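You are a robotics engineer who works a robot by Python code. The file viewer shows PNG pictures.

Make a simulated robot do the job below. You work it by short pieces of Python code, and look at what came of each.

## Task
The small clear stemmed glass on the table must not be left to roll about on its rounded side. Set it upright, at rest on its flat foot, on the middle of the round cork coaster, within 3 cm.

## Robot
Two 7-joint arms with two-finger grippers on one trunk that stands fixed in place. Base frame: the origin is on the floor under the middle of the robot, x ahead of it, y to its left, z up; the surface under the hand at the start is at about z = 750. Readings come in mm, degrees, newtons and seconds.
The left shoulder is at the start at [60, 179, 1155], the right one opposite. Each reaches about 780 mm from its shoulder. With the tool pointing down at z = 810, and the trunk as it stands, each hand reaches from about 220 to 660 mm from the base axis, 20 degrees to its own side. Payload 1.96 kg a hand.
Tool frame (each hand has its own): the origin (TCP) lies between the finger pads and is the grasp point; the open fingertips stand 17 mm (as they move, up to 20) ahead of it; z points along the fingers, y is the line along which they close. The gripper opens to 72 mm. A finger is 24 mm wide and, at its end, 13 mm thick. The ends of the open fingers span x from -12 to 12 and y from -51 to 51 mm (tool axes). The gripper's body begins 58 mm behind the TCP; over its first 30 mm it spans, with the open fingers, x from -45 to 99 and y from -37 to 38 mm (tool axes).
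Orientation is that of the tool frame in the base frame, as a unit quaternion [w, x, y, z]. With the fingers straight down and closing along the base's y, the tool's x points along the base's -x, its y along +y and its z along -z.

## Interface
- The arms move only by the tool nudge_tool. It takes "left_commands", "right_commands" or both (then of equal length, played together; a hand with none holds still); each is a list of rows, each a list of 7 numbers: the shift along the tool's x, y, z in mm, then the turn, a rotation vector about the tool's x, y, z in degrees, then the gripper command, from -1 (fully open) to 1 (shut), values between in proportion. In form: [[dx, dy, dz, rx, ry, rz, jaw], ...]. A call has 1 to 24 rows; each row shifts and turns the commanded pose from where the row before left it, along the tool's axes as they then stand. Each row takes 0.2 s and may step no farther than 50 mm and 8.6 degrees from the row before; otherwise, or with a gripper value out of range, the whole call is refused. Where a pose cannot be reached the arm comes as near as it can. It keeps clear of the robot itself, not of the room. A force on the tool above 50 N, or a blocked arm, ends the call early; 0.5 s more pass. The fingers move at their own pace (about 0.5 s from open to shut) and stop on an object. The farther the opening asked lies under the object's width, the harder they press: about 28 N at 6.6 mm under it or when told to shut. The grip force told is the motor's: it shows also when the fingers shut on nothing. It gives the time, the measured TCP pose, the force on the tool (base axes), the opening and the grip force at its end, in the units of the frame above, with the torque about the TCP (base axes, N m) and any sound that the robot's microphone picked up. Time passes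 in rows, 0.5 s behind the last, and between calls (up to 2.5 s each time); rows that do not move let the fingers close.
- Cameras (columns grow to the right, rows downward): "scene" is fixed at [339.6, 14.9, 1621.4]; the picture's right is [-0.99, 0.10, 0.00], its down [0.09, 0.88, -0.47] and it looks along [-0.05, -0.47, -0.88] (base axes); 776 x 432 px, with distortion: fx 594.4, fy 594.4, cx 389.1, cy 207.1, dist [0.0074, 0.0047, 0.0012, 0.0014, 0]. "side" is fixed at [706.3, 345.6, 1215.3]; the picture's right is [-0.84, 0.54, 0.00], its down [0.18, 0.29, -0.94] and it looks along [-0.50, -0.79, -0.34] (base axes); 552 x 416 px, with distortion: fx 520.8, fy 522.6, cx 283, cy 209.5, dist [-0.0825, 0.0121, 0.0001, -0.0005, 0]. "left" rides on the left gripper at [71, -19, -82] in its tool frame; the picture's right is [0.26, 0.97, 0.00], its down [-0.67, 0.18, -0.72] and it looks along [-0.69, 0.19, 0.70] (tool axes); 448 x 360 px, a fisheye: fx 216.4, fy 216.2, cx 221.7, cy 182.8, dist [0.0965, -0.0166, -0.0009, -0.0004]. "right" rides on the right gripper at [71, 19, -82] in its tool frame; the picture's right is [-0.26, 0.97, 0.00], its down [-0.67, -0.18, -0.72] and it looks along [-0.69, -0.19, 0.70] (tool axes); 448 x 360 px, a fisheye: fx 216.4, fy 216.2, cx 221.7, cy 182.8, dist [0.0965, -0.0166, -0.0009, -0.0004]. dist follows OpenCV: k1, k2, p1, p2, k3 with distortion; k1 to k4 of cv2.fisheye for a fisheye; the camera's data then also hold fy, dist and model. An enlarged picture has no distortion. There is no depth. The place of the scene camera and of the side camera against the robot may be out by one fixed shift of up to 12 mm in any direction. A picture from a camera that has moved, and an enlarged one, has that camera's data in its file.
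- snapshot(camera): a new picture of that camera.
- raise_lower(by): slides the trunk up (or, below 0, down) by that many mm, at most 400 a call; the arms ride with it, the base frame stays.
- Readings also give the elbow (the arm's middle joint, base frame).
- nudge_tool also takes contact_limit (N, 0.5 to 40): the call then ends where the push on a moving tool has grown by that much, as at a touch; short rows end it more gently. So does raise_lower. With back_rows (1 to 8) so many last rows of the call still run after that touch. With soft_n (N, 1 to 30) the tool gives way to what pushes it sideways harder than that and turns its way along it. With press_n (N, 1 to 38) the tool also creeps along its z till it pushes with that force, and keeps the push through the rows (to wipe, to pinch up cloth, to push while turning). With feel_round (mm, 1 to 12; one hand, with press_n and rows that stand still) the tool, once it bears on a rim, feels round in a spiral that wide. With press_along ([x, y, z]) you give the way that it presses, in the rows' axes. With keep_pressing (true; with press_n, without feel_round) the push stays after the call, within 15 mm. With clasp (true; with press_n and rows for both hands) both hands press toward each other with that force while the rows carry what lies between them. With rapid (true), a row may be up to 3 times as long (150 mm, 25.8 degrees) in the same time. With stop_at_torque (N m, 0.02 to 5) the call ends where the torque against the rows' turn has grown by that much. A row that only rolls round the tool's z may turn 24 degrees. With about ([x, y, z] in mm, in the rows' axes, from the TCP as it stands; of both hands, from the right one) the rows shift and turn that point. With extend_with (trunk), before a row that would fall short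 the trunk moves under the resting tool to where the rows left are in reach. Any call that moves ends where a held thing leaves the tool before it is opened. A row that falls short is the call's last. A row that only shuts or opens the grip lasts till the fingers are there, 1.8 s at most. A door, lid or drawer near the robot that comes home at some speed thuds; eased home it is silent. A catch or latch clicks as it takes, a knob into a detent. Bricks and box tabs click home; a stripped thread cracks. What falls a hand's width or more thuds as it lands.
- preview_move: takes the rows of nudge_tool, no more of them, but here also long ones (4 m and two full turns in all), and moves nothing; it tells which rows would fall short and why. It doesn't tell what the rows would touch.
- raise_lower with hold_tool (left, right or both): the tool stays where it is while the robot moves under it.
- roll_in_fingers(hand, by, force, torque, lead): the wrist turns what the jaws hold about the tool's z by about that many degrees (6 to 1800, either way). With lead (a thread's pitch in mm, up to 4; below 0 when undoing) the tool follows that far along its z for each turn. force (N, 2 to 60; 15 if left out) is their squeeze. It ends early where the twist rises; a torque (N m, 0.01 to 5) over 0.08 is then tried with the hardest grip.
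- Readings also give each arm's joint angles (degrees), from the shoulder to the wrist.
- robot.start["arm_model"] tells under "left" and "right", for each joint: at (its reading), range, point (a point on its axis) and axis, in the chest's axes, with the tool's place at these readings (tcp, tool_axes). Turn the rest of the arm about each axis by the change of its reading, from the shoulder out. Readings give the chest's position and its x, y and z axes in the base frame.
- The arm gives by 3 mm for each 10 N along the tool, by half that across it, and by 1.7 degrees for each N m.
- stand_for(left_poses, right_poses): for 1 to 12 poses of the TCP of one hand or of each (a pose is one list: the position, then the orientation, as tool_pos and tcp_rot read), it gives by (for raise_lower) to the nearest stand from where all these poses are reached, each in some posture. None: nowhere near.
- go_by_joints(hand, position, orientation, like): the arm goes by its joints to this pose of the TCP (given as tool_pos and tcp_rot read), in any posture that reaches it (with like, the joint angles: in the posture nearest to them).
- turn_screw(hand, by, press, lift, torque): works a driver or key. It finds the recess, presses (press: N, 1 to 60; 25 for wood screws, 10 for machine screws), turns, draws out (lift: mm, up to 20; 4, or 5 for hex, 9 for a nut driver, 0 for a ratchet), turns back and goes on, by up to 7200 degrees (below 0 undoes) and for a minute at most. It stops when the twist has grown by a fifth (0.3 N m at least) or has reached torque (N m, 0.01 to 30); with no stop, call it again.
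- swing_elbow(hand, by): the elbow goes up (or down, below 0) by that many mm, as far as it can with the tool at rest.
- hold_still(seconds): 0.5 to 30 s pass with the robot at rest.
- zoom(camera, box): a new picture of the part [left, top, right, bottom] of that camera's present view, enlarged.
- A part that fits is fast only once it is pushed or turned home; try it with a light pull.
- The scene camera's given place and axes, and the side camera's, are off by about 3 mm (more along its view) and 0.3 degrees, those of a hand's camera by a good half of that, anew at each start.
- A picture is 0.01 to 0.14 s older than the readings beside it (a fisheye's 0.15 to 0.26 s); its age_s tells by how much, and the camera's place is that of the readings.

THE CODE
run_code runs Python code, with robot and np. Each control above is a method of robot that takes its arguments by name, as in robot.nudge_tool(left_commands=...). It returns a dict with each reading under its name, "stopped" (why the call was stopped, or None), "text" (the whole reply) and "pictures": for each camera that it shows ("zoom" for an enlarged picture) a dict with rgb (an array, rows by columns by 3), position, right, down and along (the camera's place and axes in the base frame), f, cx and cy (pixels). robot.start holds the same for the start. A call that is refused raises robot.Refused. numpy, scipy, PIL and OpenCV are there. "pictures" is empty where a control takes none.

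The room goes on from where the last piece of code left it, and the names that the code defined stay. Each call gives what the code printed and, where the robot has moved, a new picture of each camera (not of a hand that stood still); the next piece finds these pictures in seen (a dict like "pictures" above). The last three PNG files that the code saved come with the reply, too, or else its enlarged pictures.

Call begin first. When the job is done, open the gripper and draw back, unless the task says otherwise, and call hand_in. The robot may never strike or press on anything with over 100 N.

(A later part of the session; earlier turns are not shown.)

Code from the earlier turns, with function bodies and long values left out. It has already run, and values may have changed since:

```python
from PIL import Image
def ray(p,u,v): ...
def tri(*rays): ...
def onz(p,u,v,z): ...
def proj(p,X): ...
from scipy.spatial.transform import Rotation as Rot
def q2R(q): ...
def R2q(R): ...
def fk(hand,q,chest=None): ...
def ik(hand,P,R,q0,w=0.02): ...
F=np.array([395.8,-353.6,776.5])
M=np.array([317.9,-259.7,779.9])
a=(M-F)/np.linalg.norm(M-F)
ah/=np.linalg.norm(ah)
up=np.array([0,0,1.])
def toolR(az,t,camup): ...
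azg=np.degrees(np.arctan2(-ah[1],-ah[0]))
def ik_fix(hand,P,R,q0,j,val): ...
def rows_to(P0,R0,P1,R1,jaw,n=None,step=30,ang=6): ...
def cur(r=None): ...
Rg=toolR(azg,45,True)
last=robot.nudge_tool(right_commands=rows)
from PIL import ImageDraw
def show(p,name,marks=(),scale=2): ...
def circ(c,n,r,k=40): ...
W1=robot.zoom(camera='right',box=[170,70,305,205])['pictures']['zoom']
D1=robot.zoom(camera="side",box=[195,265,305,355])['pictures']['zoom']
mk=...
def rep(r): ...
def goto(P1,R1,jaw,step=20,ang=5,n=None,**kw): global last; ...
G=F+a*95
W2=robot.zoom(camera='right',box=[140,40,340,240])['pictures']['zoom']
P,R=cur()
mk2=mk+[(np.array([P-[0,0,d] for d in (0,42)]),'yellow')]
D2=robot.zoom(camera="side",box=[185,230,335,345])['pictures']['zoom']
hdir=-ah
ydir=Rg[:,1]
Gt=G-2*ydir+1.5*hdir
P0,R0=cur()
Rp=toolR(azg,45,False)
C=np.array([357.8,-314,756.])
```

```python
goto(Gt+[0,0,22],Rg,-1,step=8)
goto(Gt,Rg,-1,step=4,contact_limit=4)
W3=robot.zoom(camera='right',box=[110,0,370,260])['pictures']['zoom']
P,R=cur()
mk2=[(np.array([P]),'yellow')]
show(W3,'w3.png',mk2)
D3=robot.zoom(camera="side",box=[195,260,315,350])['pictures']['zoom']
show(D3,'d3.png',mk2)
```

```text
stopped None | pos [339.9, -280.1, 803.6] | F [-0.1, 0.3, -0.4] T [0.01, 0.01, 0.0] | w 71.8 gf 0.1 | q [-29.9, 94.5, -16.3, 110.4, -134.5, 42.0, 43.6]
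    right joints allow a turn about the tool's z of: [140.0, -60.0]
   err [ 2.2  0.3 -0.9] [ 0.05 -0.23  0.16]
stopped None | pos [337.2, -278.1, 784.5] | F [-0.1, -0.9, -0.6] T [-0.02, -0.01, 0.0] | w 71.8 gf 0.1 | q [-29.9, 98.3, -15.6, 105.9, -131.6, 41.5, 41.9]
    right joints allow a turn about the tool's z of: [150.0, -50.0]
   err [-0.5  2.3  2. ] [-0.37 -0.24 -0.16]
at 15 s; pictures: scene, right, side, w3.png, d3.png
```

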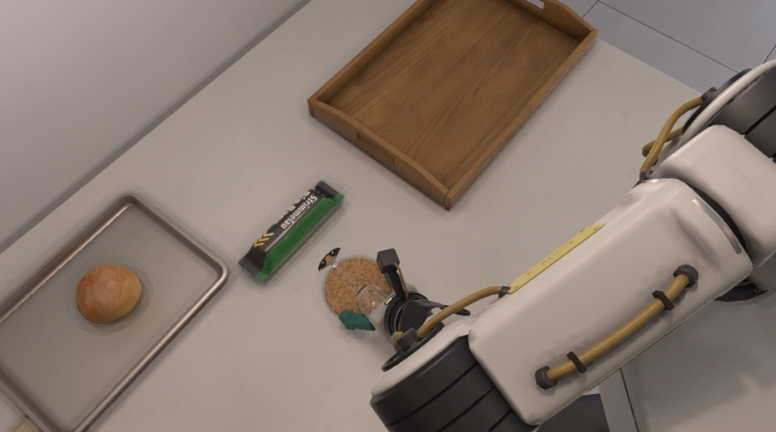

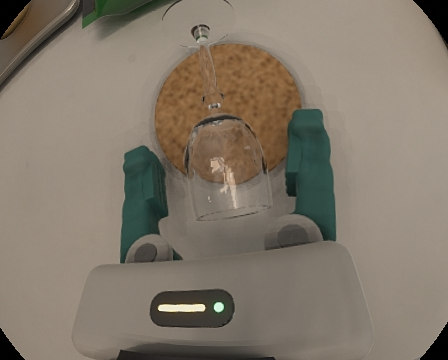

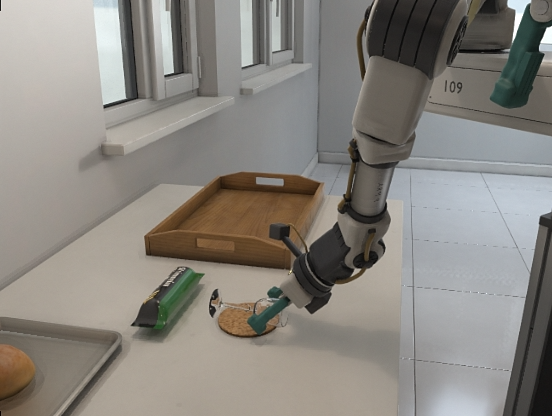

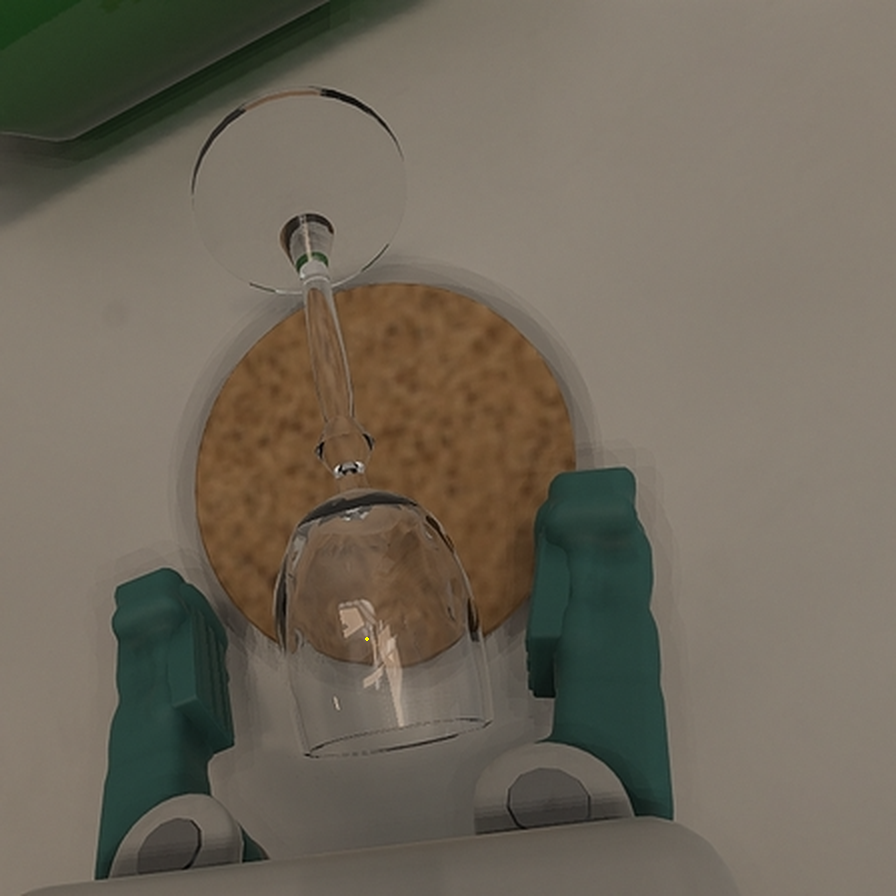

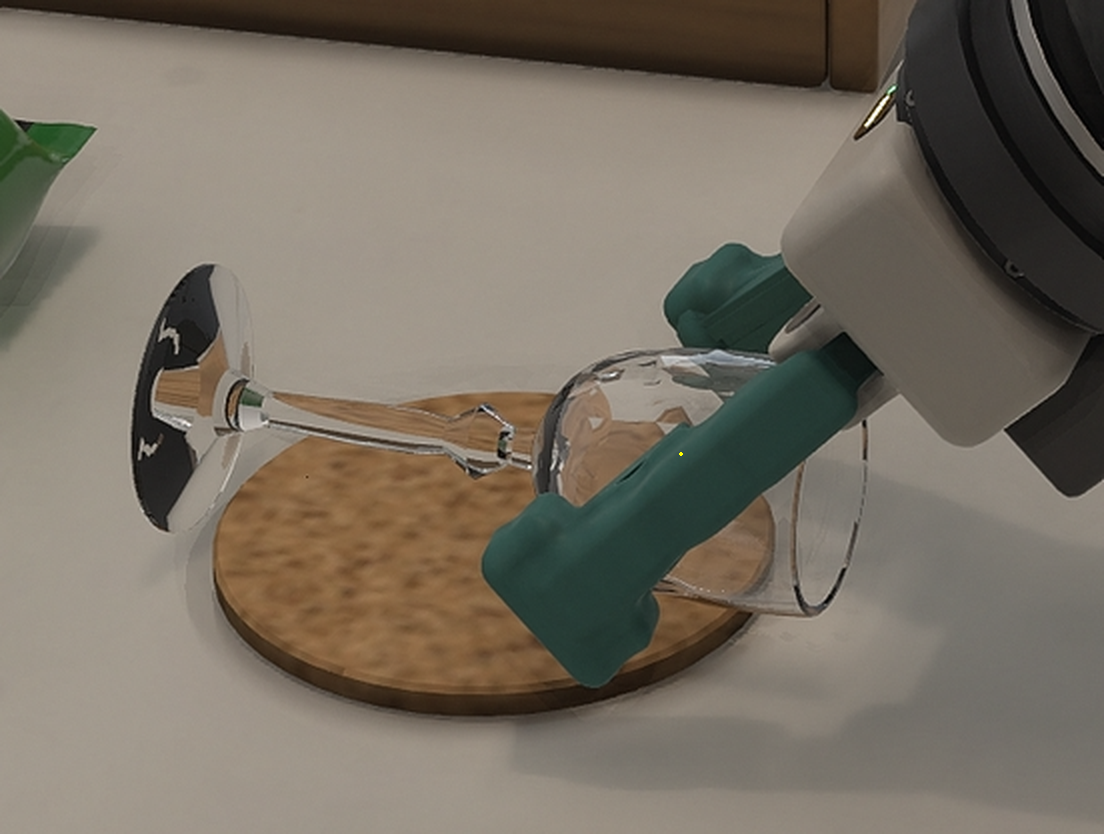

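```python
def jaw(w): return 1-2*w/72.
def shift(d,j,n=1,**kw):
    global last
    P,R=cur()
    dd=R.T@np.array(d,float)/n
    last=robot.nudge_tool(right_commands=[[*map(float,dd),0,0,0,float(j)]]*n,**kw);rep(last)
shift(1.5*ydir+[0,0,-2.5],-1,n=2,contact_limit=4)
last=robot.nudge_tool(right_commands=[[0,0,0,0,0,0,jaw(w)] for w in (64,57,52,52)]);rep(last)
W3=robot.zoom(camera='right',box=[140,90,320,250])['pictures']['zoom']
P,R=cur()
show(W3,'w3.png',[(np.array([P]),'yellow')])
D3=robot.zoom(camera="side",box=[195,260,315,350])['pictures']['zoom']
show(D3,'d3.png',[(np.array([P]),'yellow')])
```

```text
stopped None | pos [336.7, -280.1, 782.0] | F [-0.2, 0.6, -1.2] T [-0.01, 0.01, 0.0] | w 71.8 gf 0.1 | q [-29.7, 98.9, -15.6, 105.3, -131.7, 41.6, 41.9]
    right joints allow a turn about the tool's z of: [150.0, -50.0]
stopped None | pos [335.9, -280.3, 780.5] | F [0.8, -0.5, -0.3] T [-0.01, 0.0, -0.02] | w 52.0 gf 0.2 | q [-29.7, 98.9, -15.6, 105.4, -131.7, 41.5, 41.8]
    right joints allow a turn about the tool's z of: [150.0, -50.0]
at 17 s; pictures: scene, right, side, w3.png, d3.png
```

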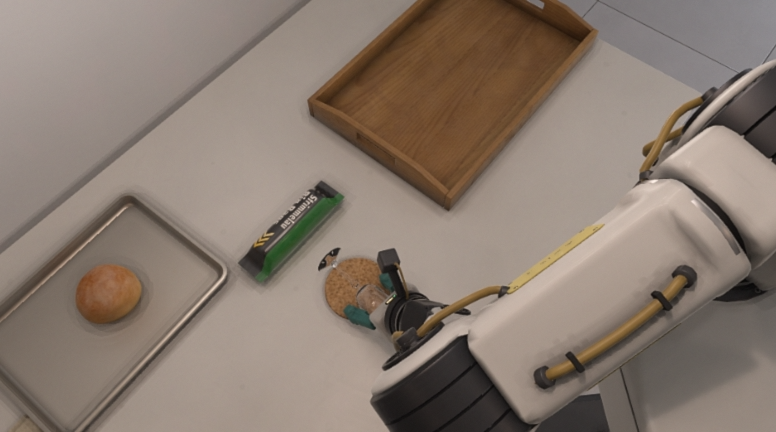

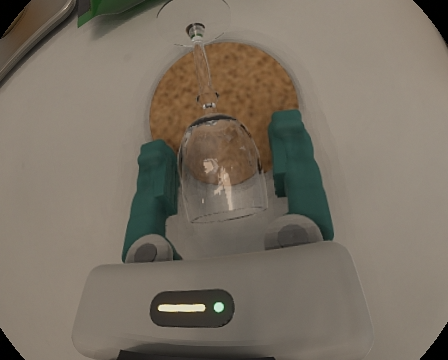

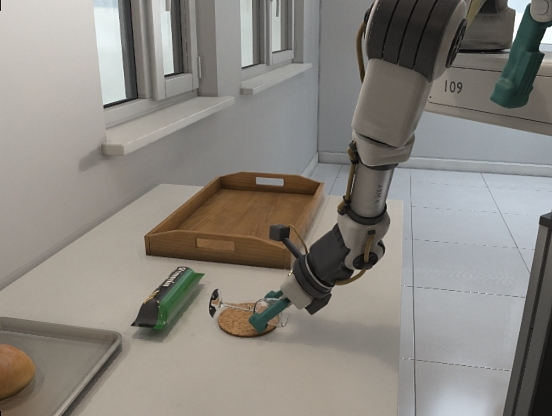

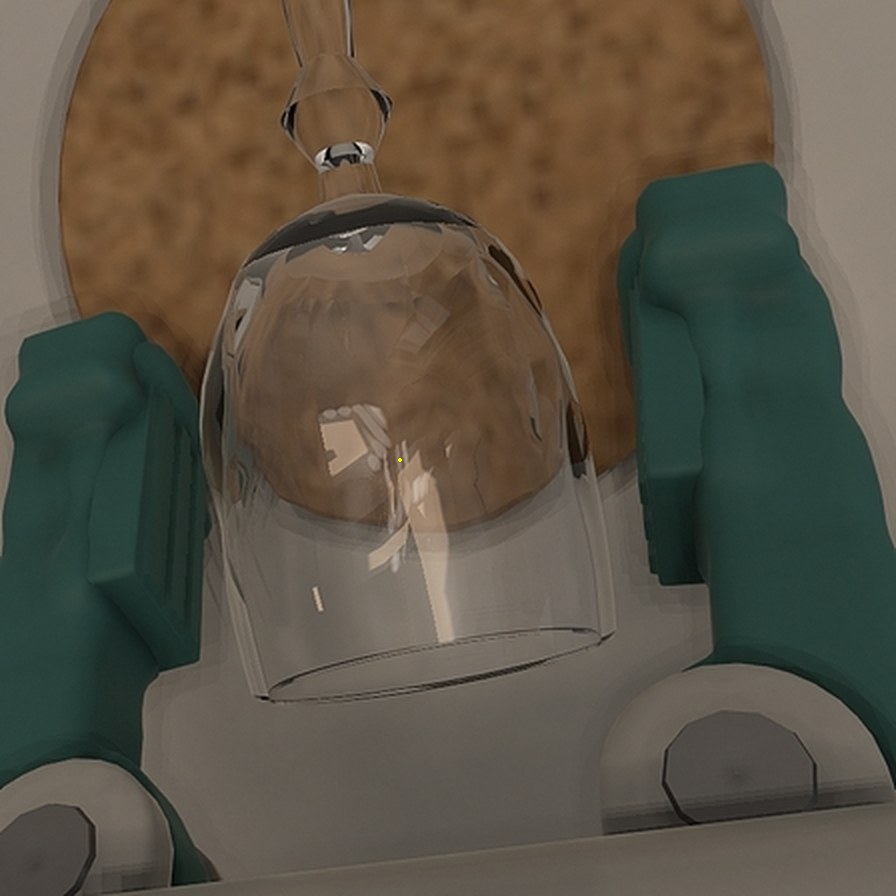

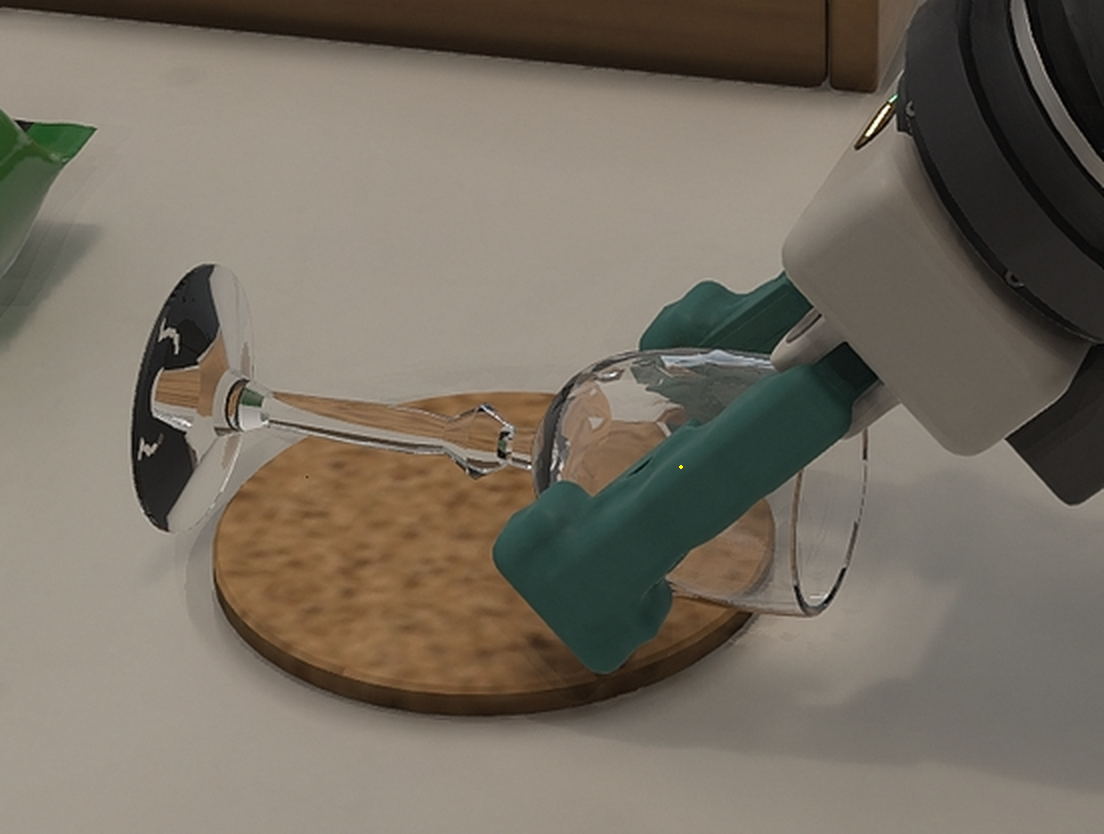

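```python
shift(-2*ydir+[0,0,0.5],jaw(52),n=1)
last=robot.nudge_tool(right_commands=[[0,0,0,0,0,0,jaw(w)] for w in (48,48)]);rep(last)
last=robot.nudge_tool(right_commands=[[0,0,0,0,0,0,jaw(w)] for w in (44.5,44.5)]);rep(last)
last=robot.nudge_tool(right_commands=[[0,0,0,0,0,0,jaw(w)] for w in (41,41,41)]);rep(last)
W3=robot.zoom(camera='right',box=[110,0,370,260])['pictures']['zoom']
P,R=cur()
show(W3,'w3.png',[(np.array([P]),'yellow')])
D3=robot.zoom(camera="side",box=[195,260,315,350])['pictures']['zoom']
show(D3,'d3.png',[(np.array([P]),'yellow')])
```

```text
stopped None | pos [338.5, -277.9, 781.1] | F [-0.3, -0.2, 0.1] T [0.0, -0.01, 0.03] | w 52.0 gf 0.0 | q [-29.9, 98.7, -15.5, 105.2, -131.2, 41.2, 41.3]
    right joints allow a turn about the tool's z of: [150.0, -50.0]
stopped None | pos [338.4, -277.9, 781.3] | F [-0.2, -0.9, -0.2] T [-0.03, -0.01, -0.01] | w 48.0 gf 0.0 | q [-29.9, 98.6, -15.5, 105.2, -131.2, 41.1, 41.2]
    right joints allow a turn about the tool's z of: [150.0, -50.0]
stopped None | pos [338.7, -278.3, 781.1] | F [-0.6, 0.3, -0.1] T [0.01, -0.02, -0.01] | w 58.6 gf 0.0 | q [-29.8, 98.6, -15.6, 105.2, -131.3, 40.9, 41.1]
    right joints allow a turn about the tool's z of: [150.0, -50.0]
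stopped None | pos [338.4, -278.2, 781.3] | F [0.8, 0.8, -0.7] T [0.03, 0.0, -0.01] | w 41.2 gf 0.1 | q [-29.9, 98.8, -15.5, 105.2, -131.1, 41.4, 41.3]
    right joints allow a turn about the tool's z of: [150.0, -50.0]
at 21 s; pictures: scene, right, side, w3.png, d3.png
```

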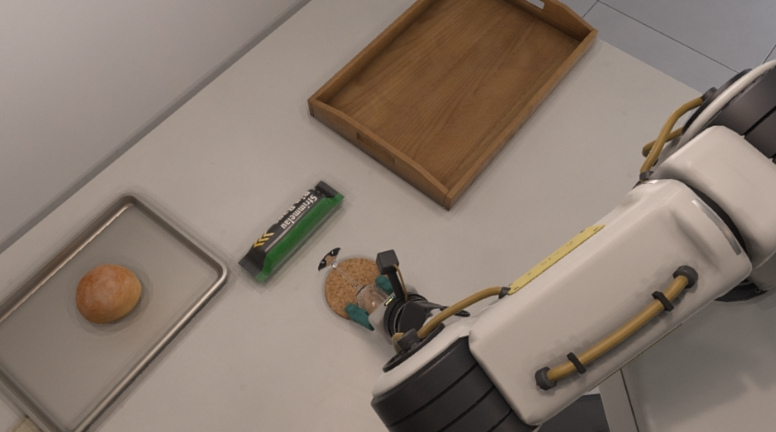

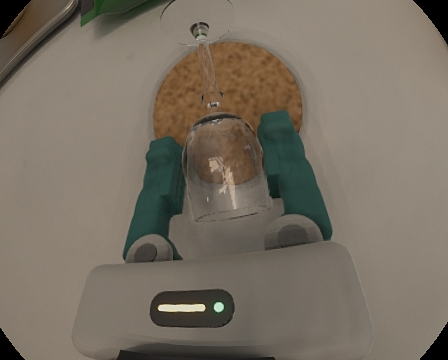

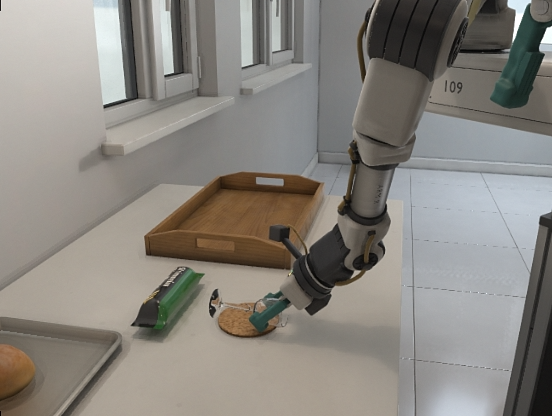

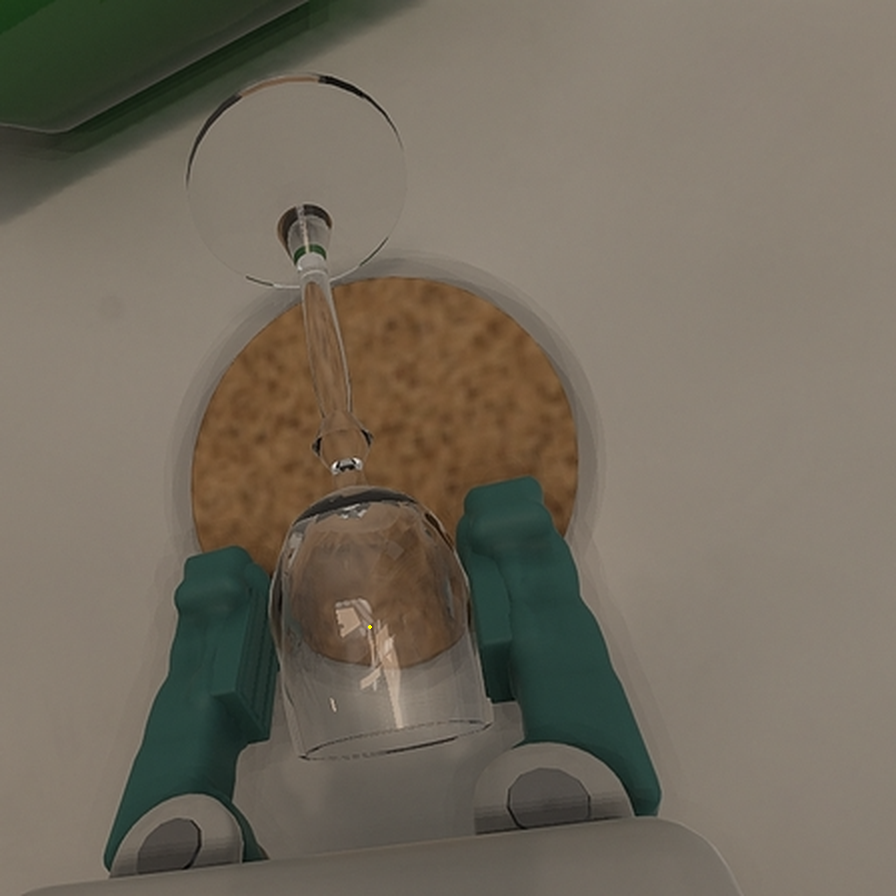

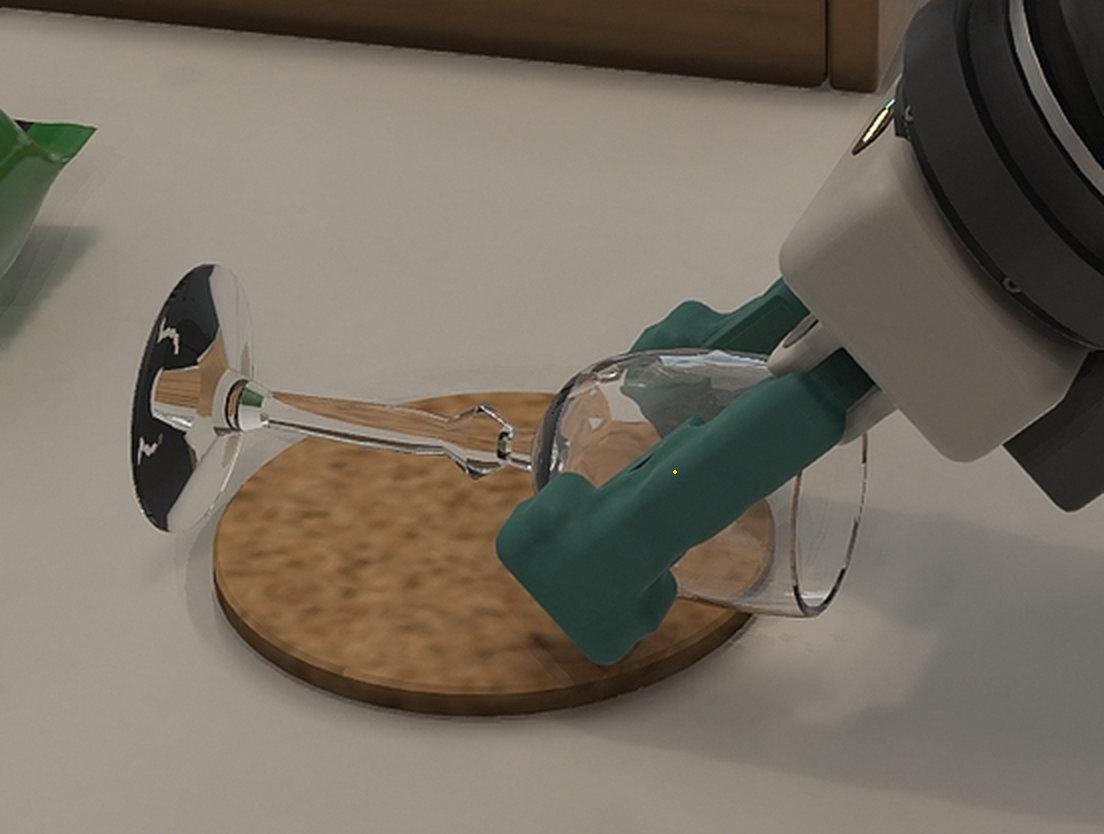

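```python
JW=jaw(36.8)
last=robot.nudge_tool(right_commands=[[0,0,0,0,0,0,JW]]*4);rep(last)
last=robot.hold_still(seconds=1);rep(last)
W3=robot.zoom(camera='right',box=[110,0,370,260])['pictures']['zoom']
P,R=cur()
show(W3,'w3.png',[(np.array([P]),'yellow')])
D3=robot.zoom(camera="side",box=[195,260,315,350])['pictures']['zoom']
show(D3,'d3.png',[(np.array([P]),'yellow')])
```

```text
stopped None | pos [338.8, -277.7, 780.9] | F [0.4, 0.0, 0.2] T [0.01, -0.03, 0.0] | w 38.6 gf 5.1 | q [-30.0, 98.7, -15.5, 105.1, -131.0, 41.1, 41.0]
    right joints allow a turn about the tool's z of: [150.0, -50.0]
stopped None | pos [338.7, -277.7, 780.9] | F [0.1, -0.5, 0.2] T [0.0, 0.02, -0.01] | w 38.6 gf 5.8 | q [-30.0, 98.7, -15.5, 105.1, -131.0, 41.1, 41.0]
at 24 s; pictures: scene, side, w3.png, d3.png
```

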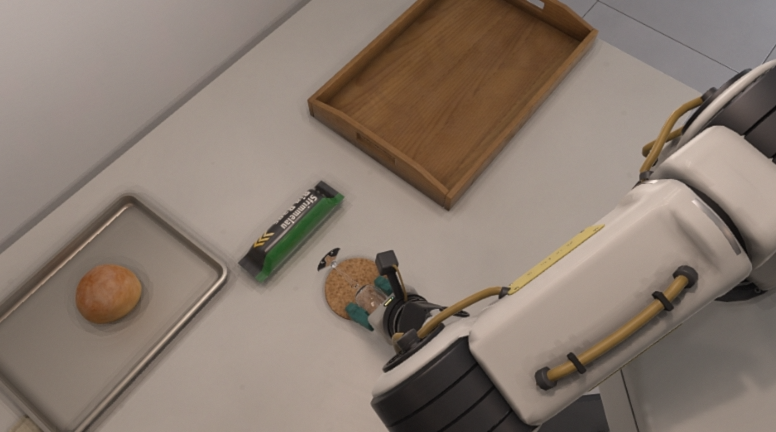

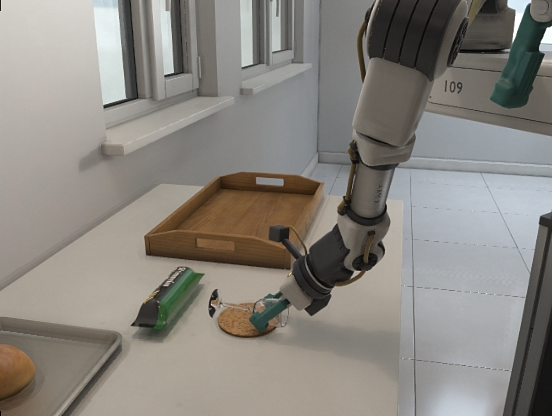

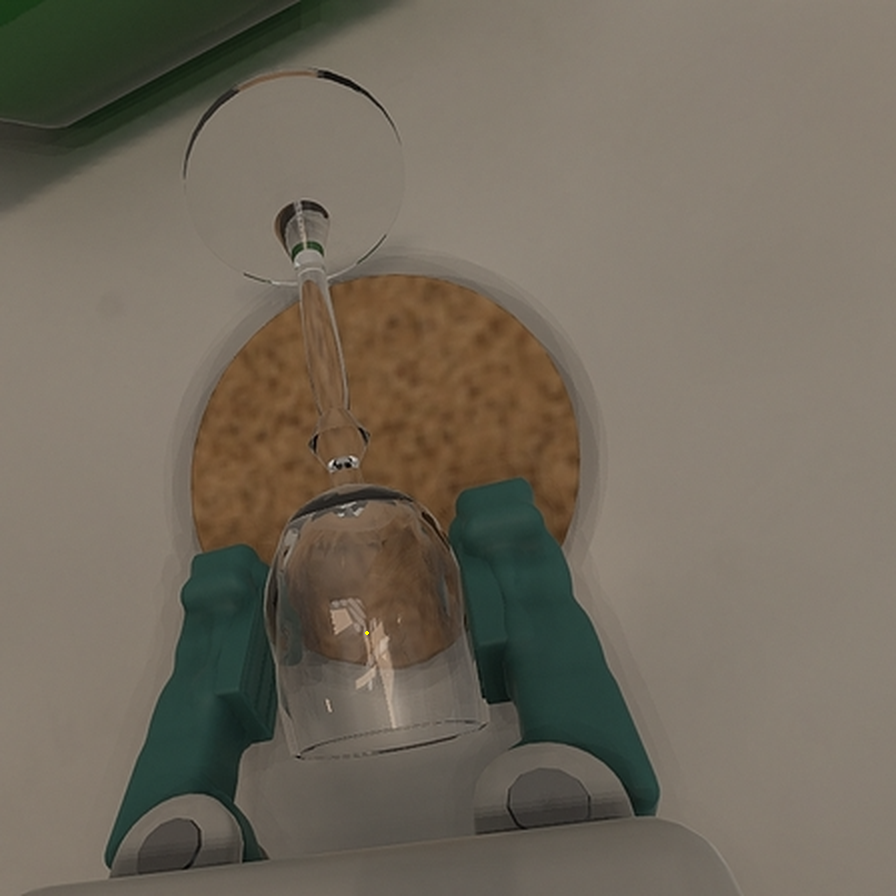

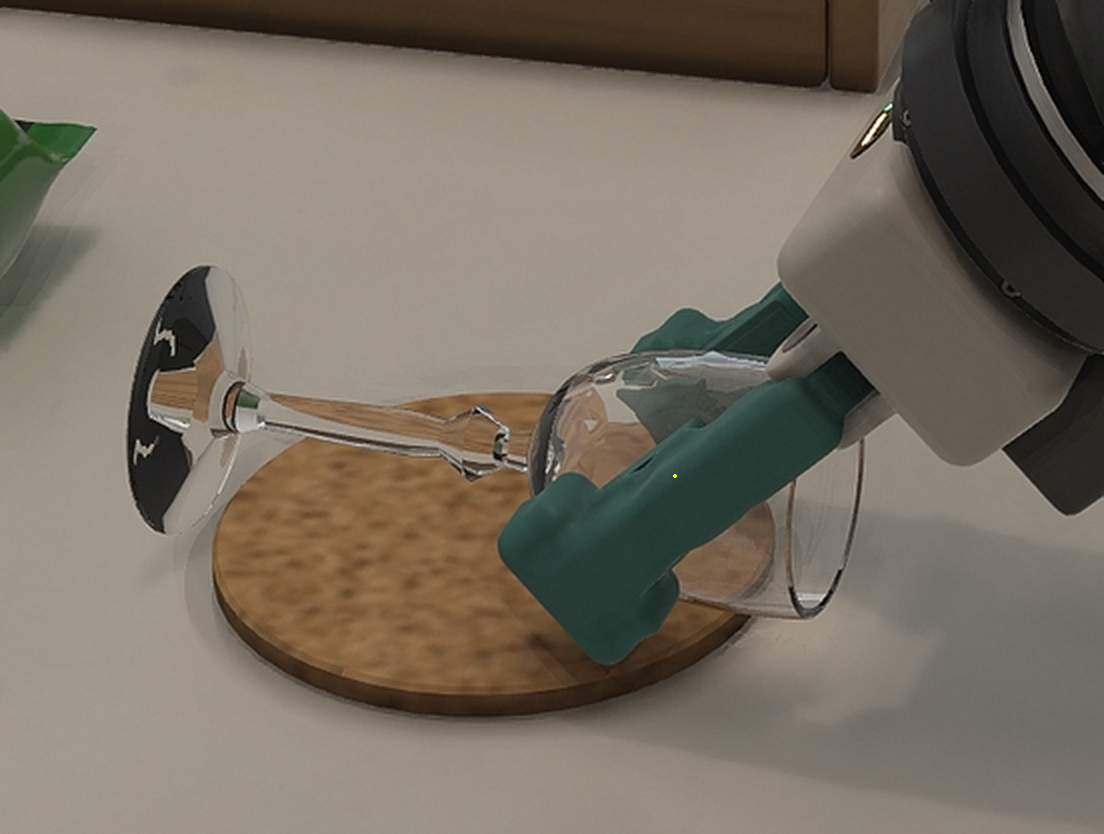

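```python
JW=jaw(32.7)
last=robot.nudge_tool(right_commands=[[0,0,0,0,0,0,JW]]*4);rep(last)
Wa=robot.zoom(camera='right',box=[110,0,370,260])['pictures']['zoom']
Pg,Rgm=cur()
shift([0,0,20],JW,n=6)
Wb=robot.zoom(camera='right',box=[110,0,370,260])['pictures']['zoom']
Image.fromarray(np.hstack([Wa['rgb'],Wb['rgb']]).astype(np.uint8)).resize((1792,896),Image.LANCZOS).save('ab.png')
D3=robot.zoom(camera="side",box=[195,245,315,345])['pictures']['zoom']
show(D3,'d3.png')
```

```text
stopped None | pos [338.3, -278.4, 781.2] | F [-0.4, -0.2, 0.2] T [0.02, -0.02, 0.01] | w 38.0 gf 16.7 | q [-29.8, 98.6, -15.6, 105.2, -131.2, 41.0, 41.1]
    right joints allow a turn about the tool's z of: [150.0, -50.0]
stopped None | pos [338.8, -277.8, 802.0] | F [0.5, 0.2, -0.4] T [0.03, 0.01, -0.01] | w 38.0 gf 16.3 | q [-30.2, 94.5, -15.9, 110.0, -132.8, 41.4, 42.0]
    right joints allow a turn about the tool's z of: [140.0, -60.0]
at 27 s; pictures: scene, right, side, ab.png, d3.png
```

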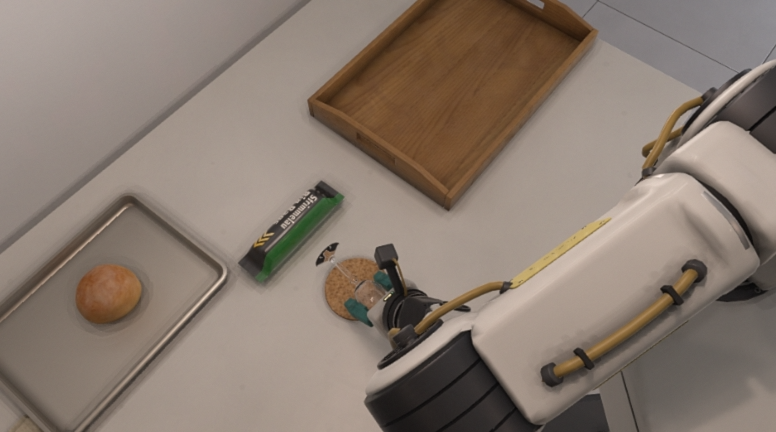

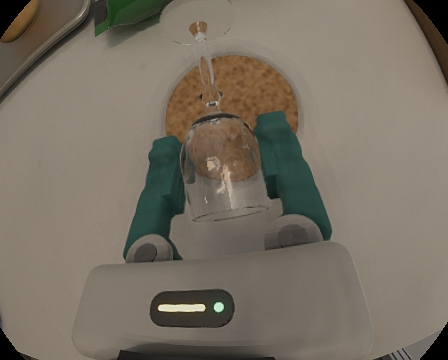

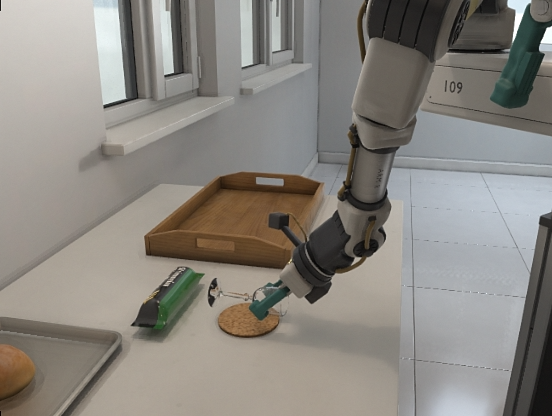

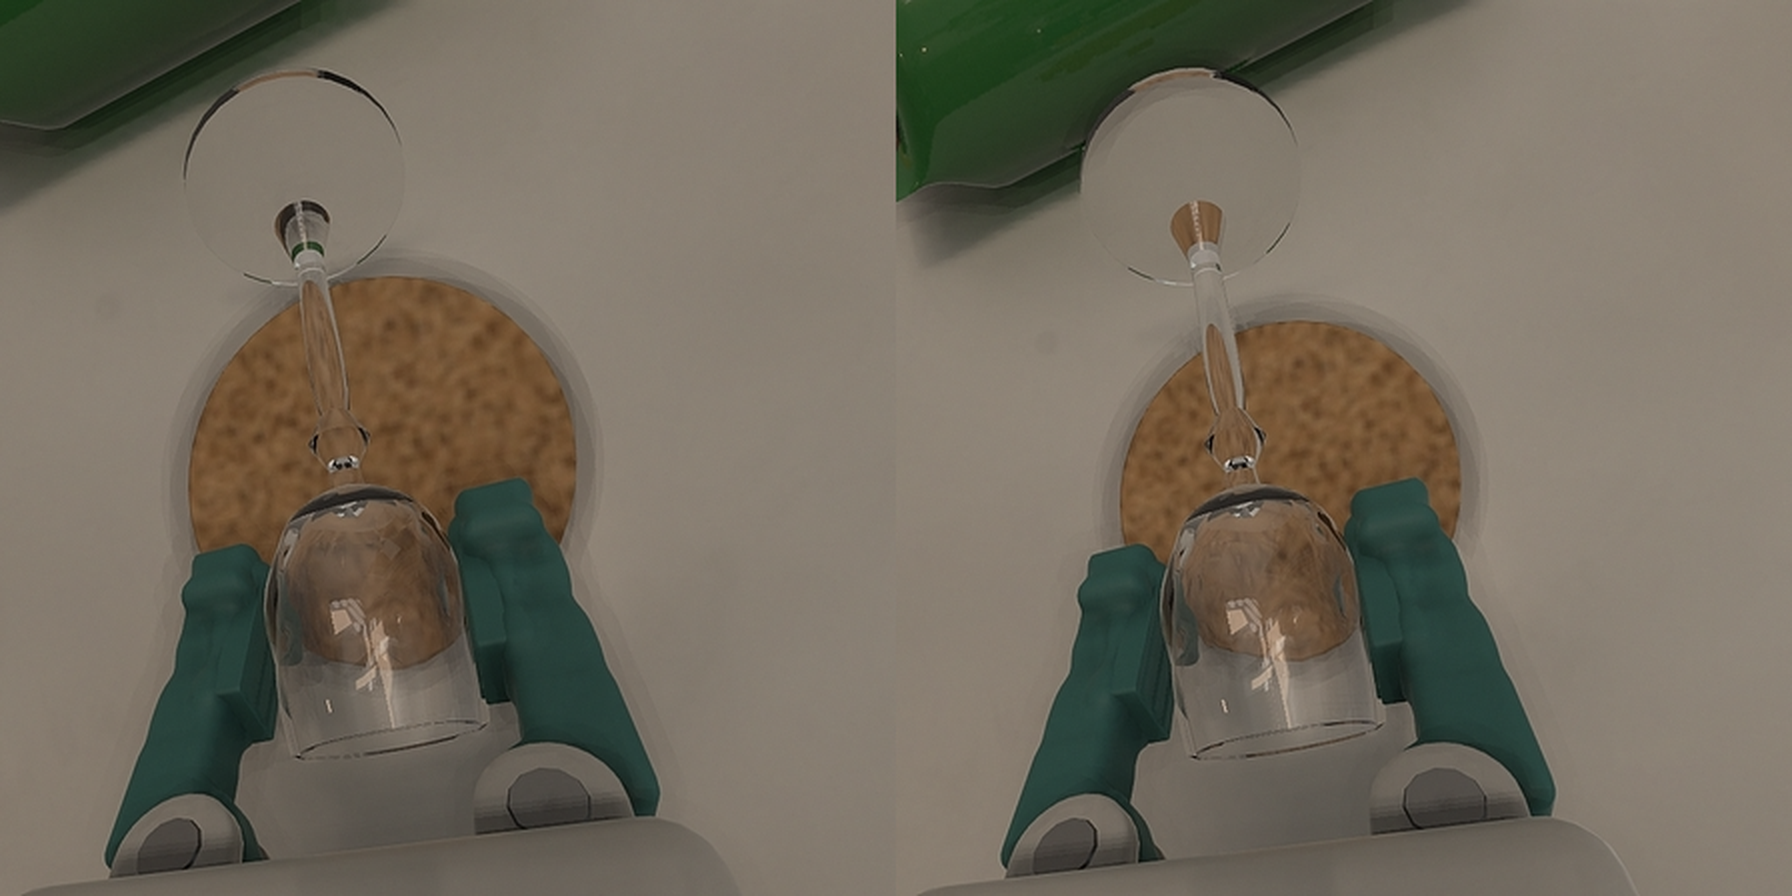

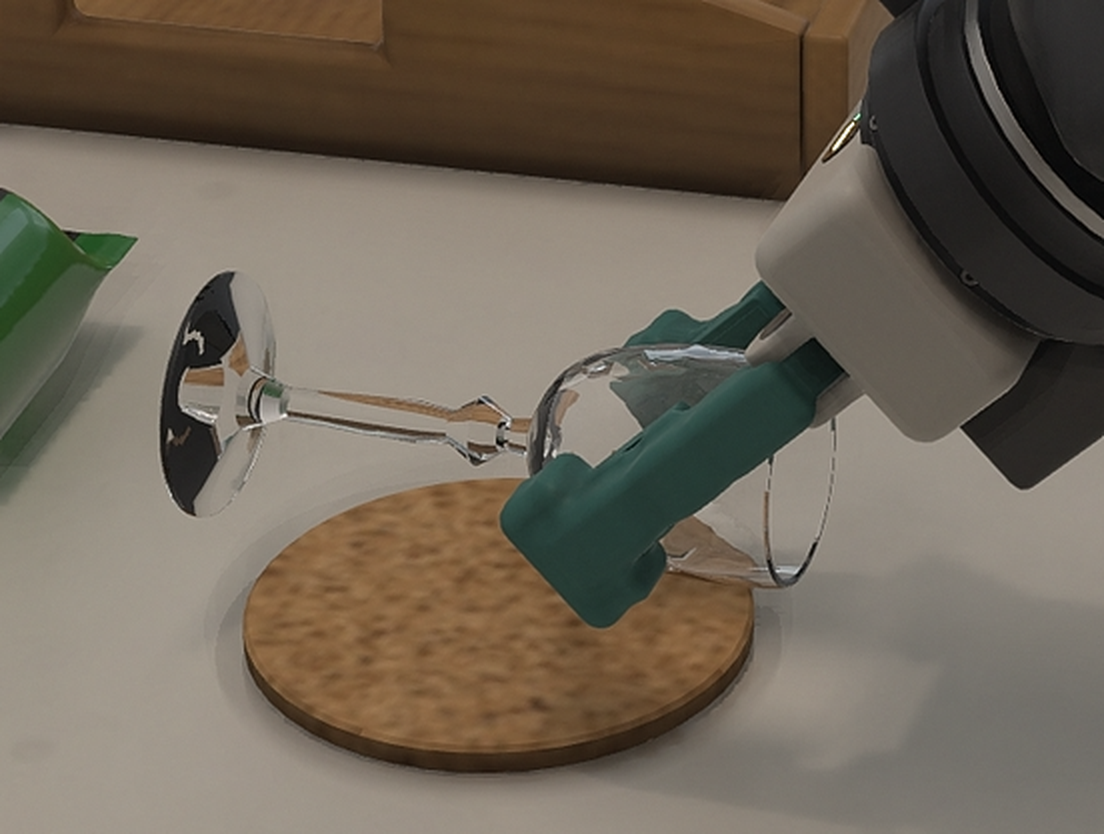

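```python
shift([0,0,118],JW,n=12)
rollrows=[[0,0,0,0,0,-7.5,JW]]*24
print(robot.preview_move(right_commands=rollrows)['text'])
```

```text
stopped None | pos [336.7, -280.5, 922.2] | F [-0.1, -0.1, -0.7] T [0.03, -0.02, 0.0] | w 38.0 gf 16.4 | q [-32.5, 69.1, -21.1, 134.8, -141.0, 40.7, 43.0]
    right joints allow a turn about the tool's z of: [150.0, -260.0]
every row is in reach
at 30 s; pictures: scene, right, side
```

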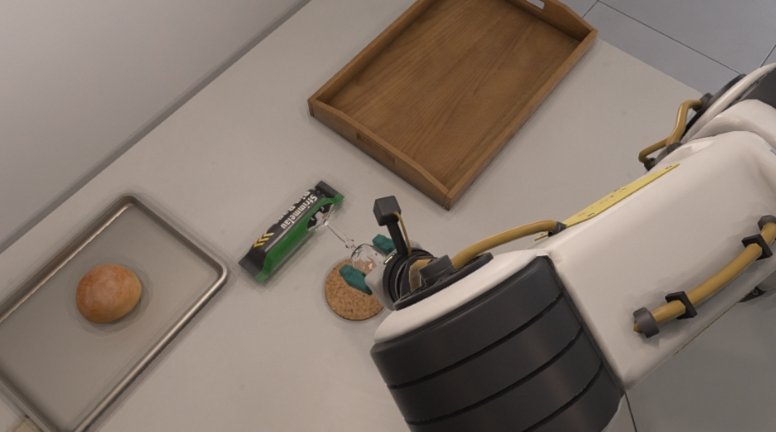

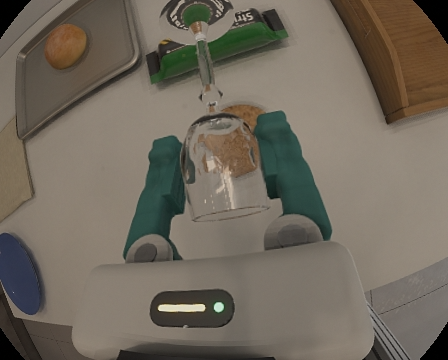

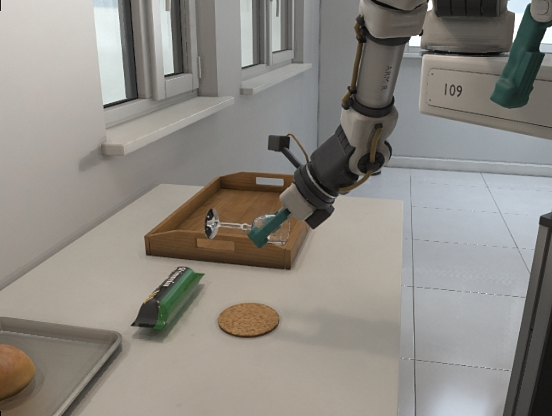

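```python
Dc=robot.zoom(camera="side",box=[200,285,300,355])['pictures']['zoom']
last=robot.nudge_tool(right_commands=[[0,0,0,0,0,-6,JW]]*15);rep(last)
last=robot.nudge_tool(right_commands=[[0,0,0,0,0,-6,JW]]*15);rep(last)
Wc=robot.zoom(camera='right',box=[110,0,370,260])['pictures']['zoom']
Image.fromarray(np.hstack([Wa['rgb'],Wc['rgb']]).astype(np.uint8)).resize((1792,896),Image.LANCZOS).save('ab.png')
D4=robot.zoom(camera="side",box=[185,195,335,345])['pictures']['zoom']
show(D4,'d4.png')
show(Dc,'dc.png',[(circ(C,up,49.5),'blue')])
```

```text
stopped None | pos [337.6, -279.9, 920.2] | F [-0.3, -0.3, -0.3] T [-0.01, 0.01, 0.02] | w 38.0 gf 16.6 | q [-52.4, 79.1, -32.3, 134.5, -152.4, 30.0, -18.9]
    right joints allow a turn about the tool's z of: [240.0, -170.0]
stopped None | pos [336.8, -279.9, 920.7] | F [-0.4, -0.5, -0.4] T [-0.01, 0.0, 0.03] | w 38.0 gf 16.5 | q [-53.4, 80.1, -32.4, 134.2, -152.7, 29.7, -107.1]
    right joints allow a turn about the tool's z of: [330.0, -80.0]
at 37 s; pictures: scene, right, side, ab.png, d4.png, dc.png
```

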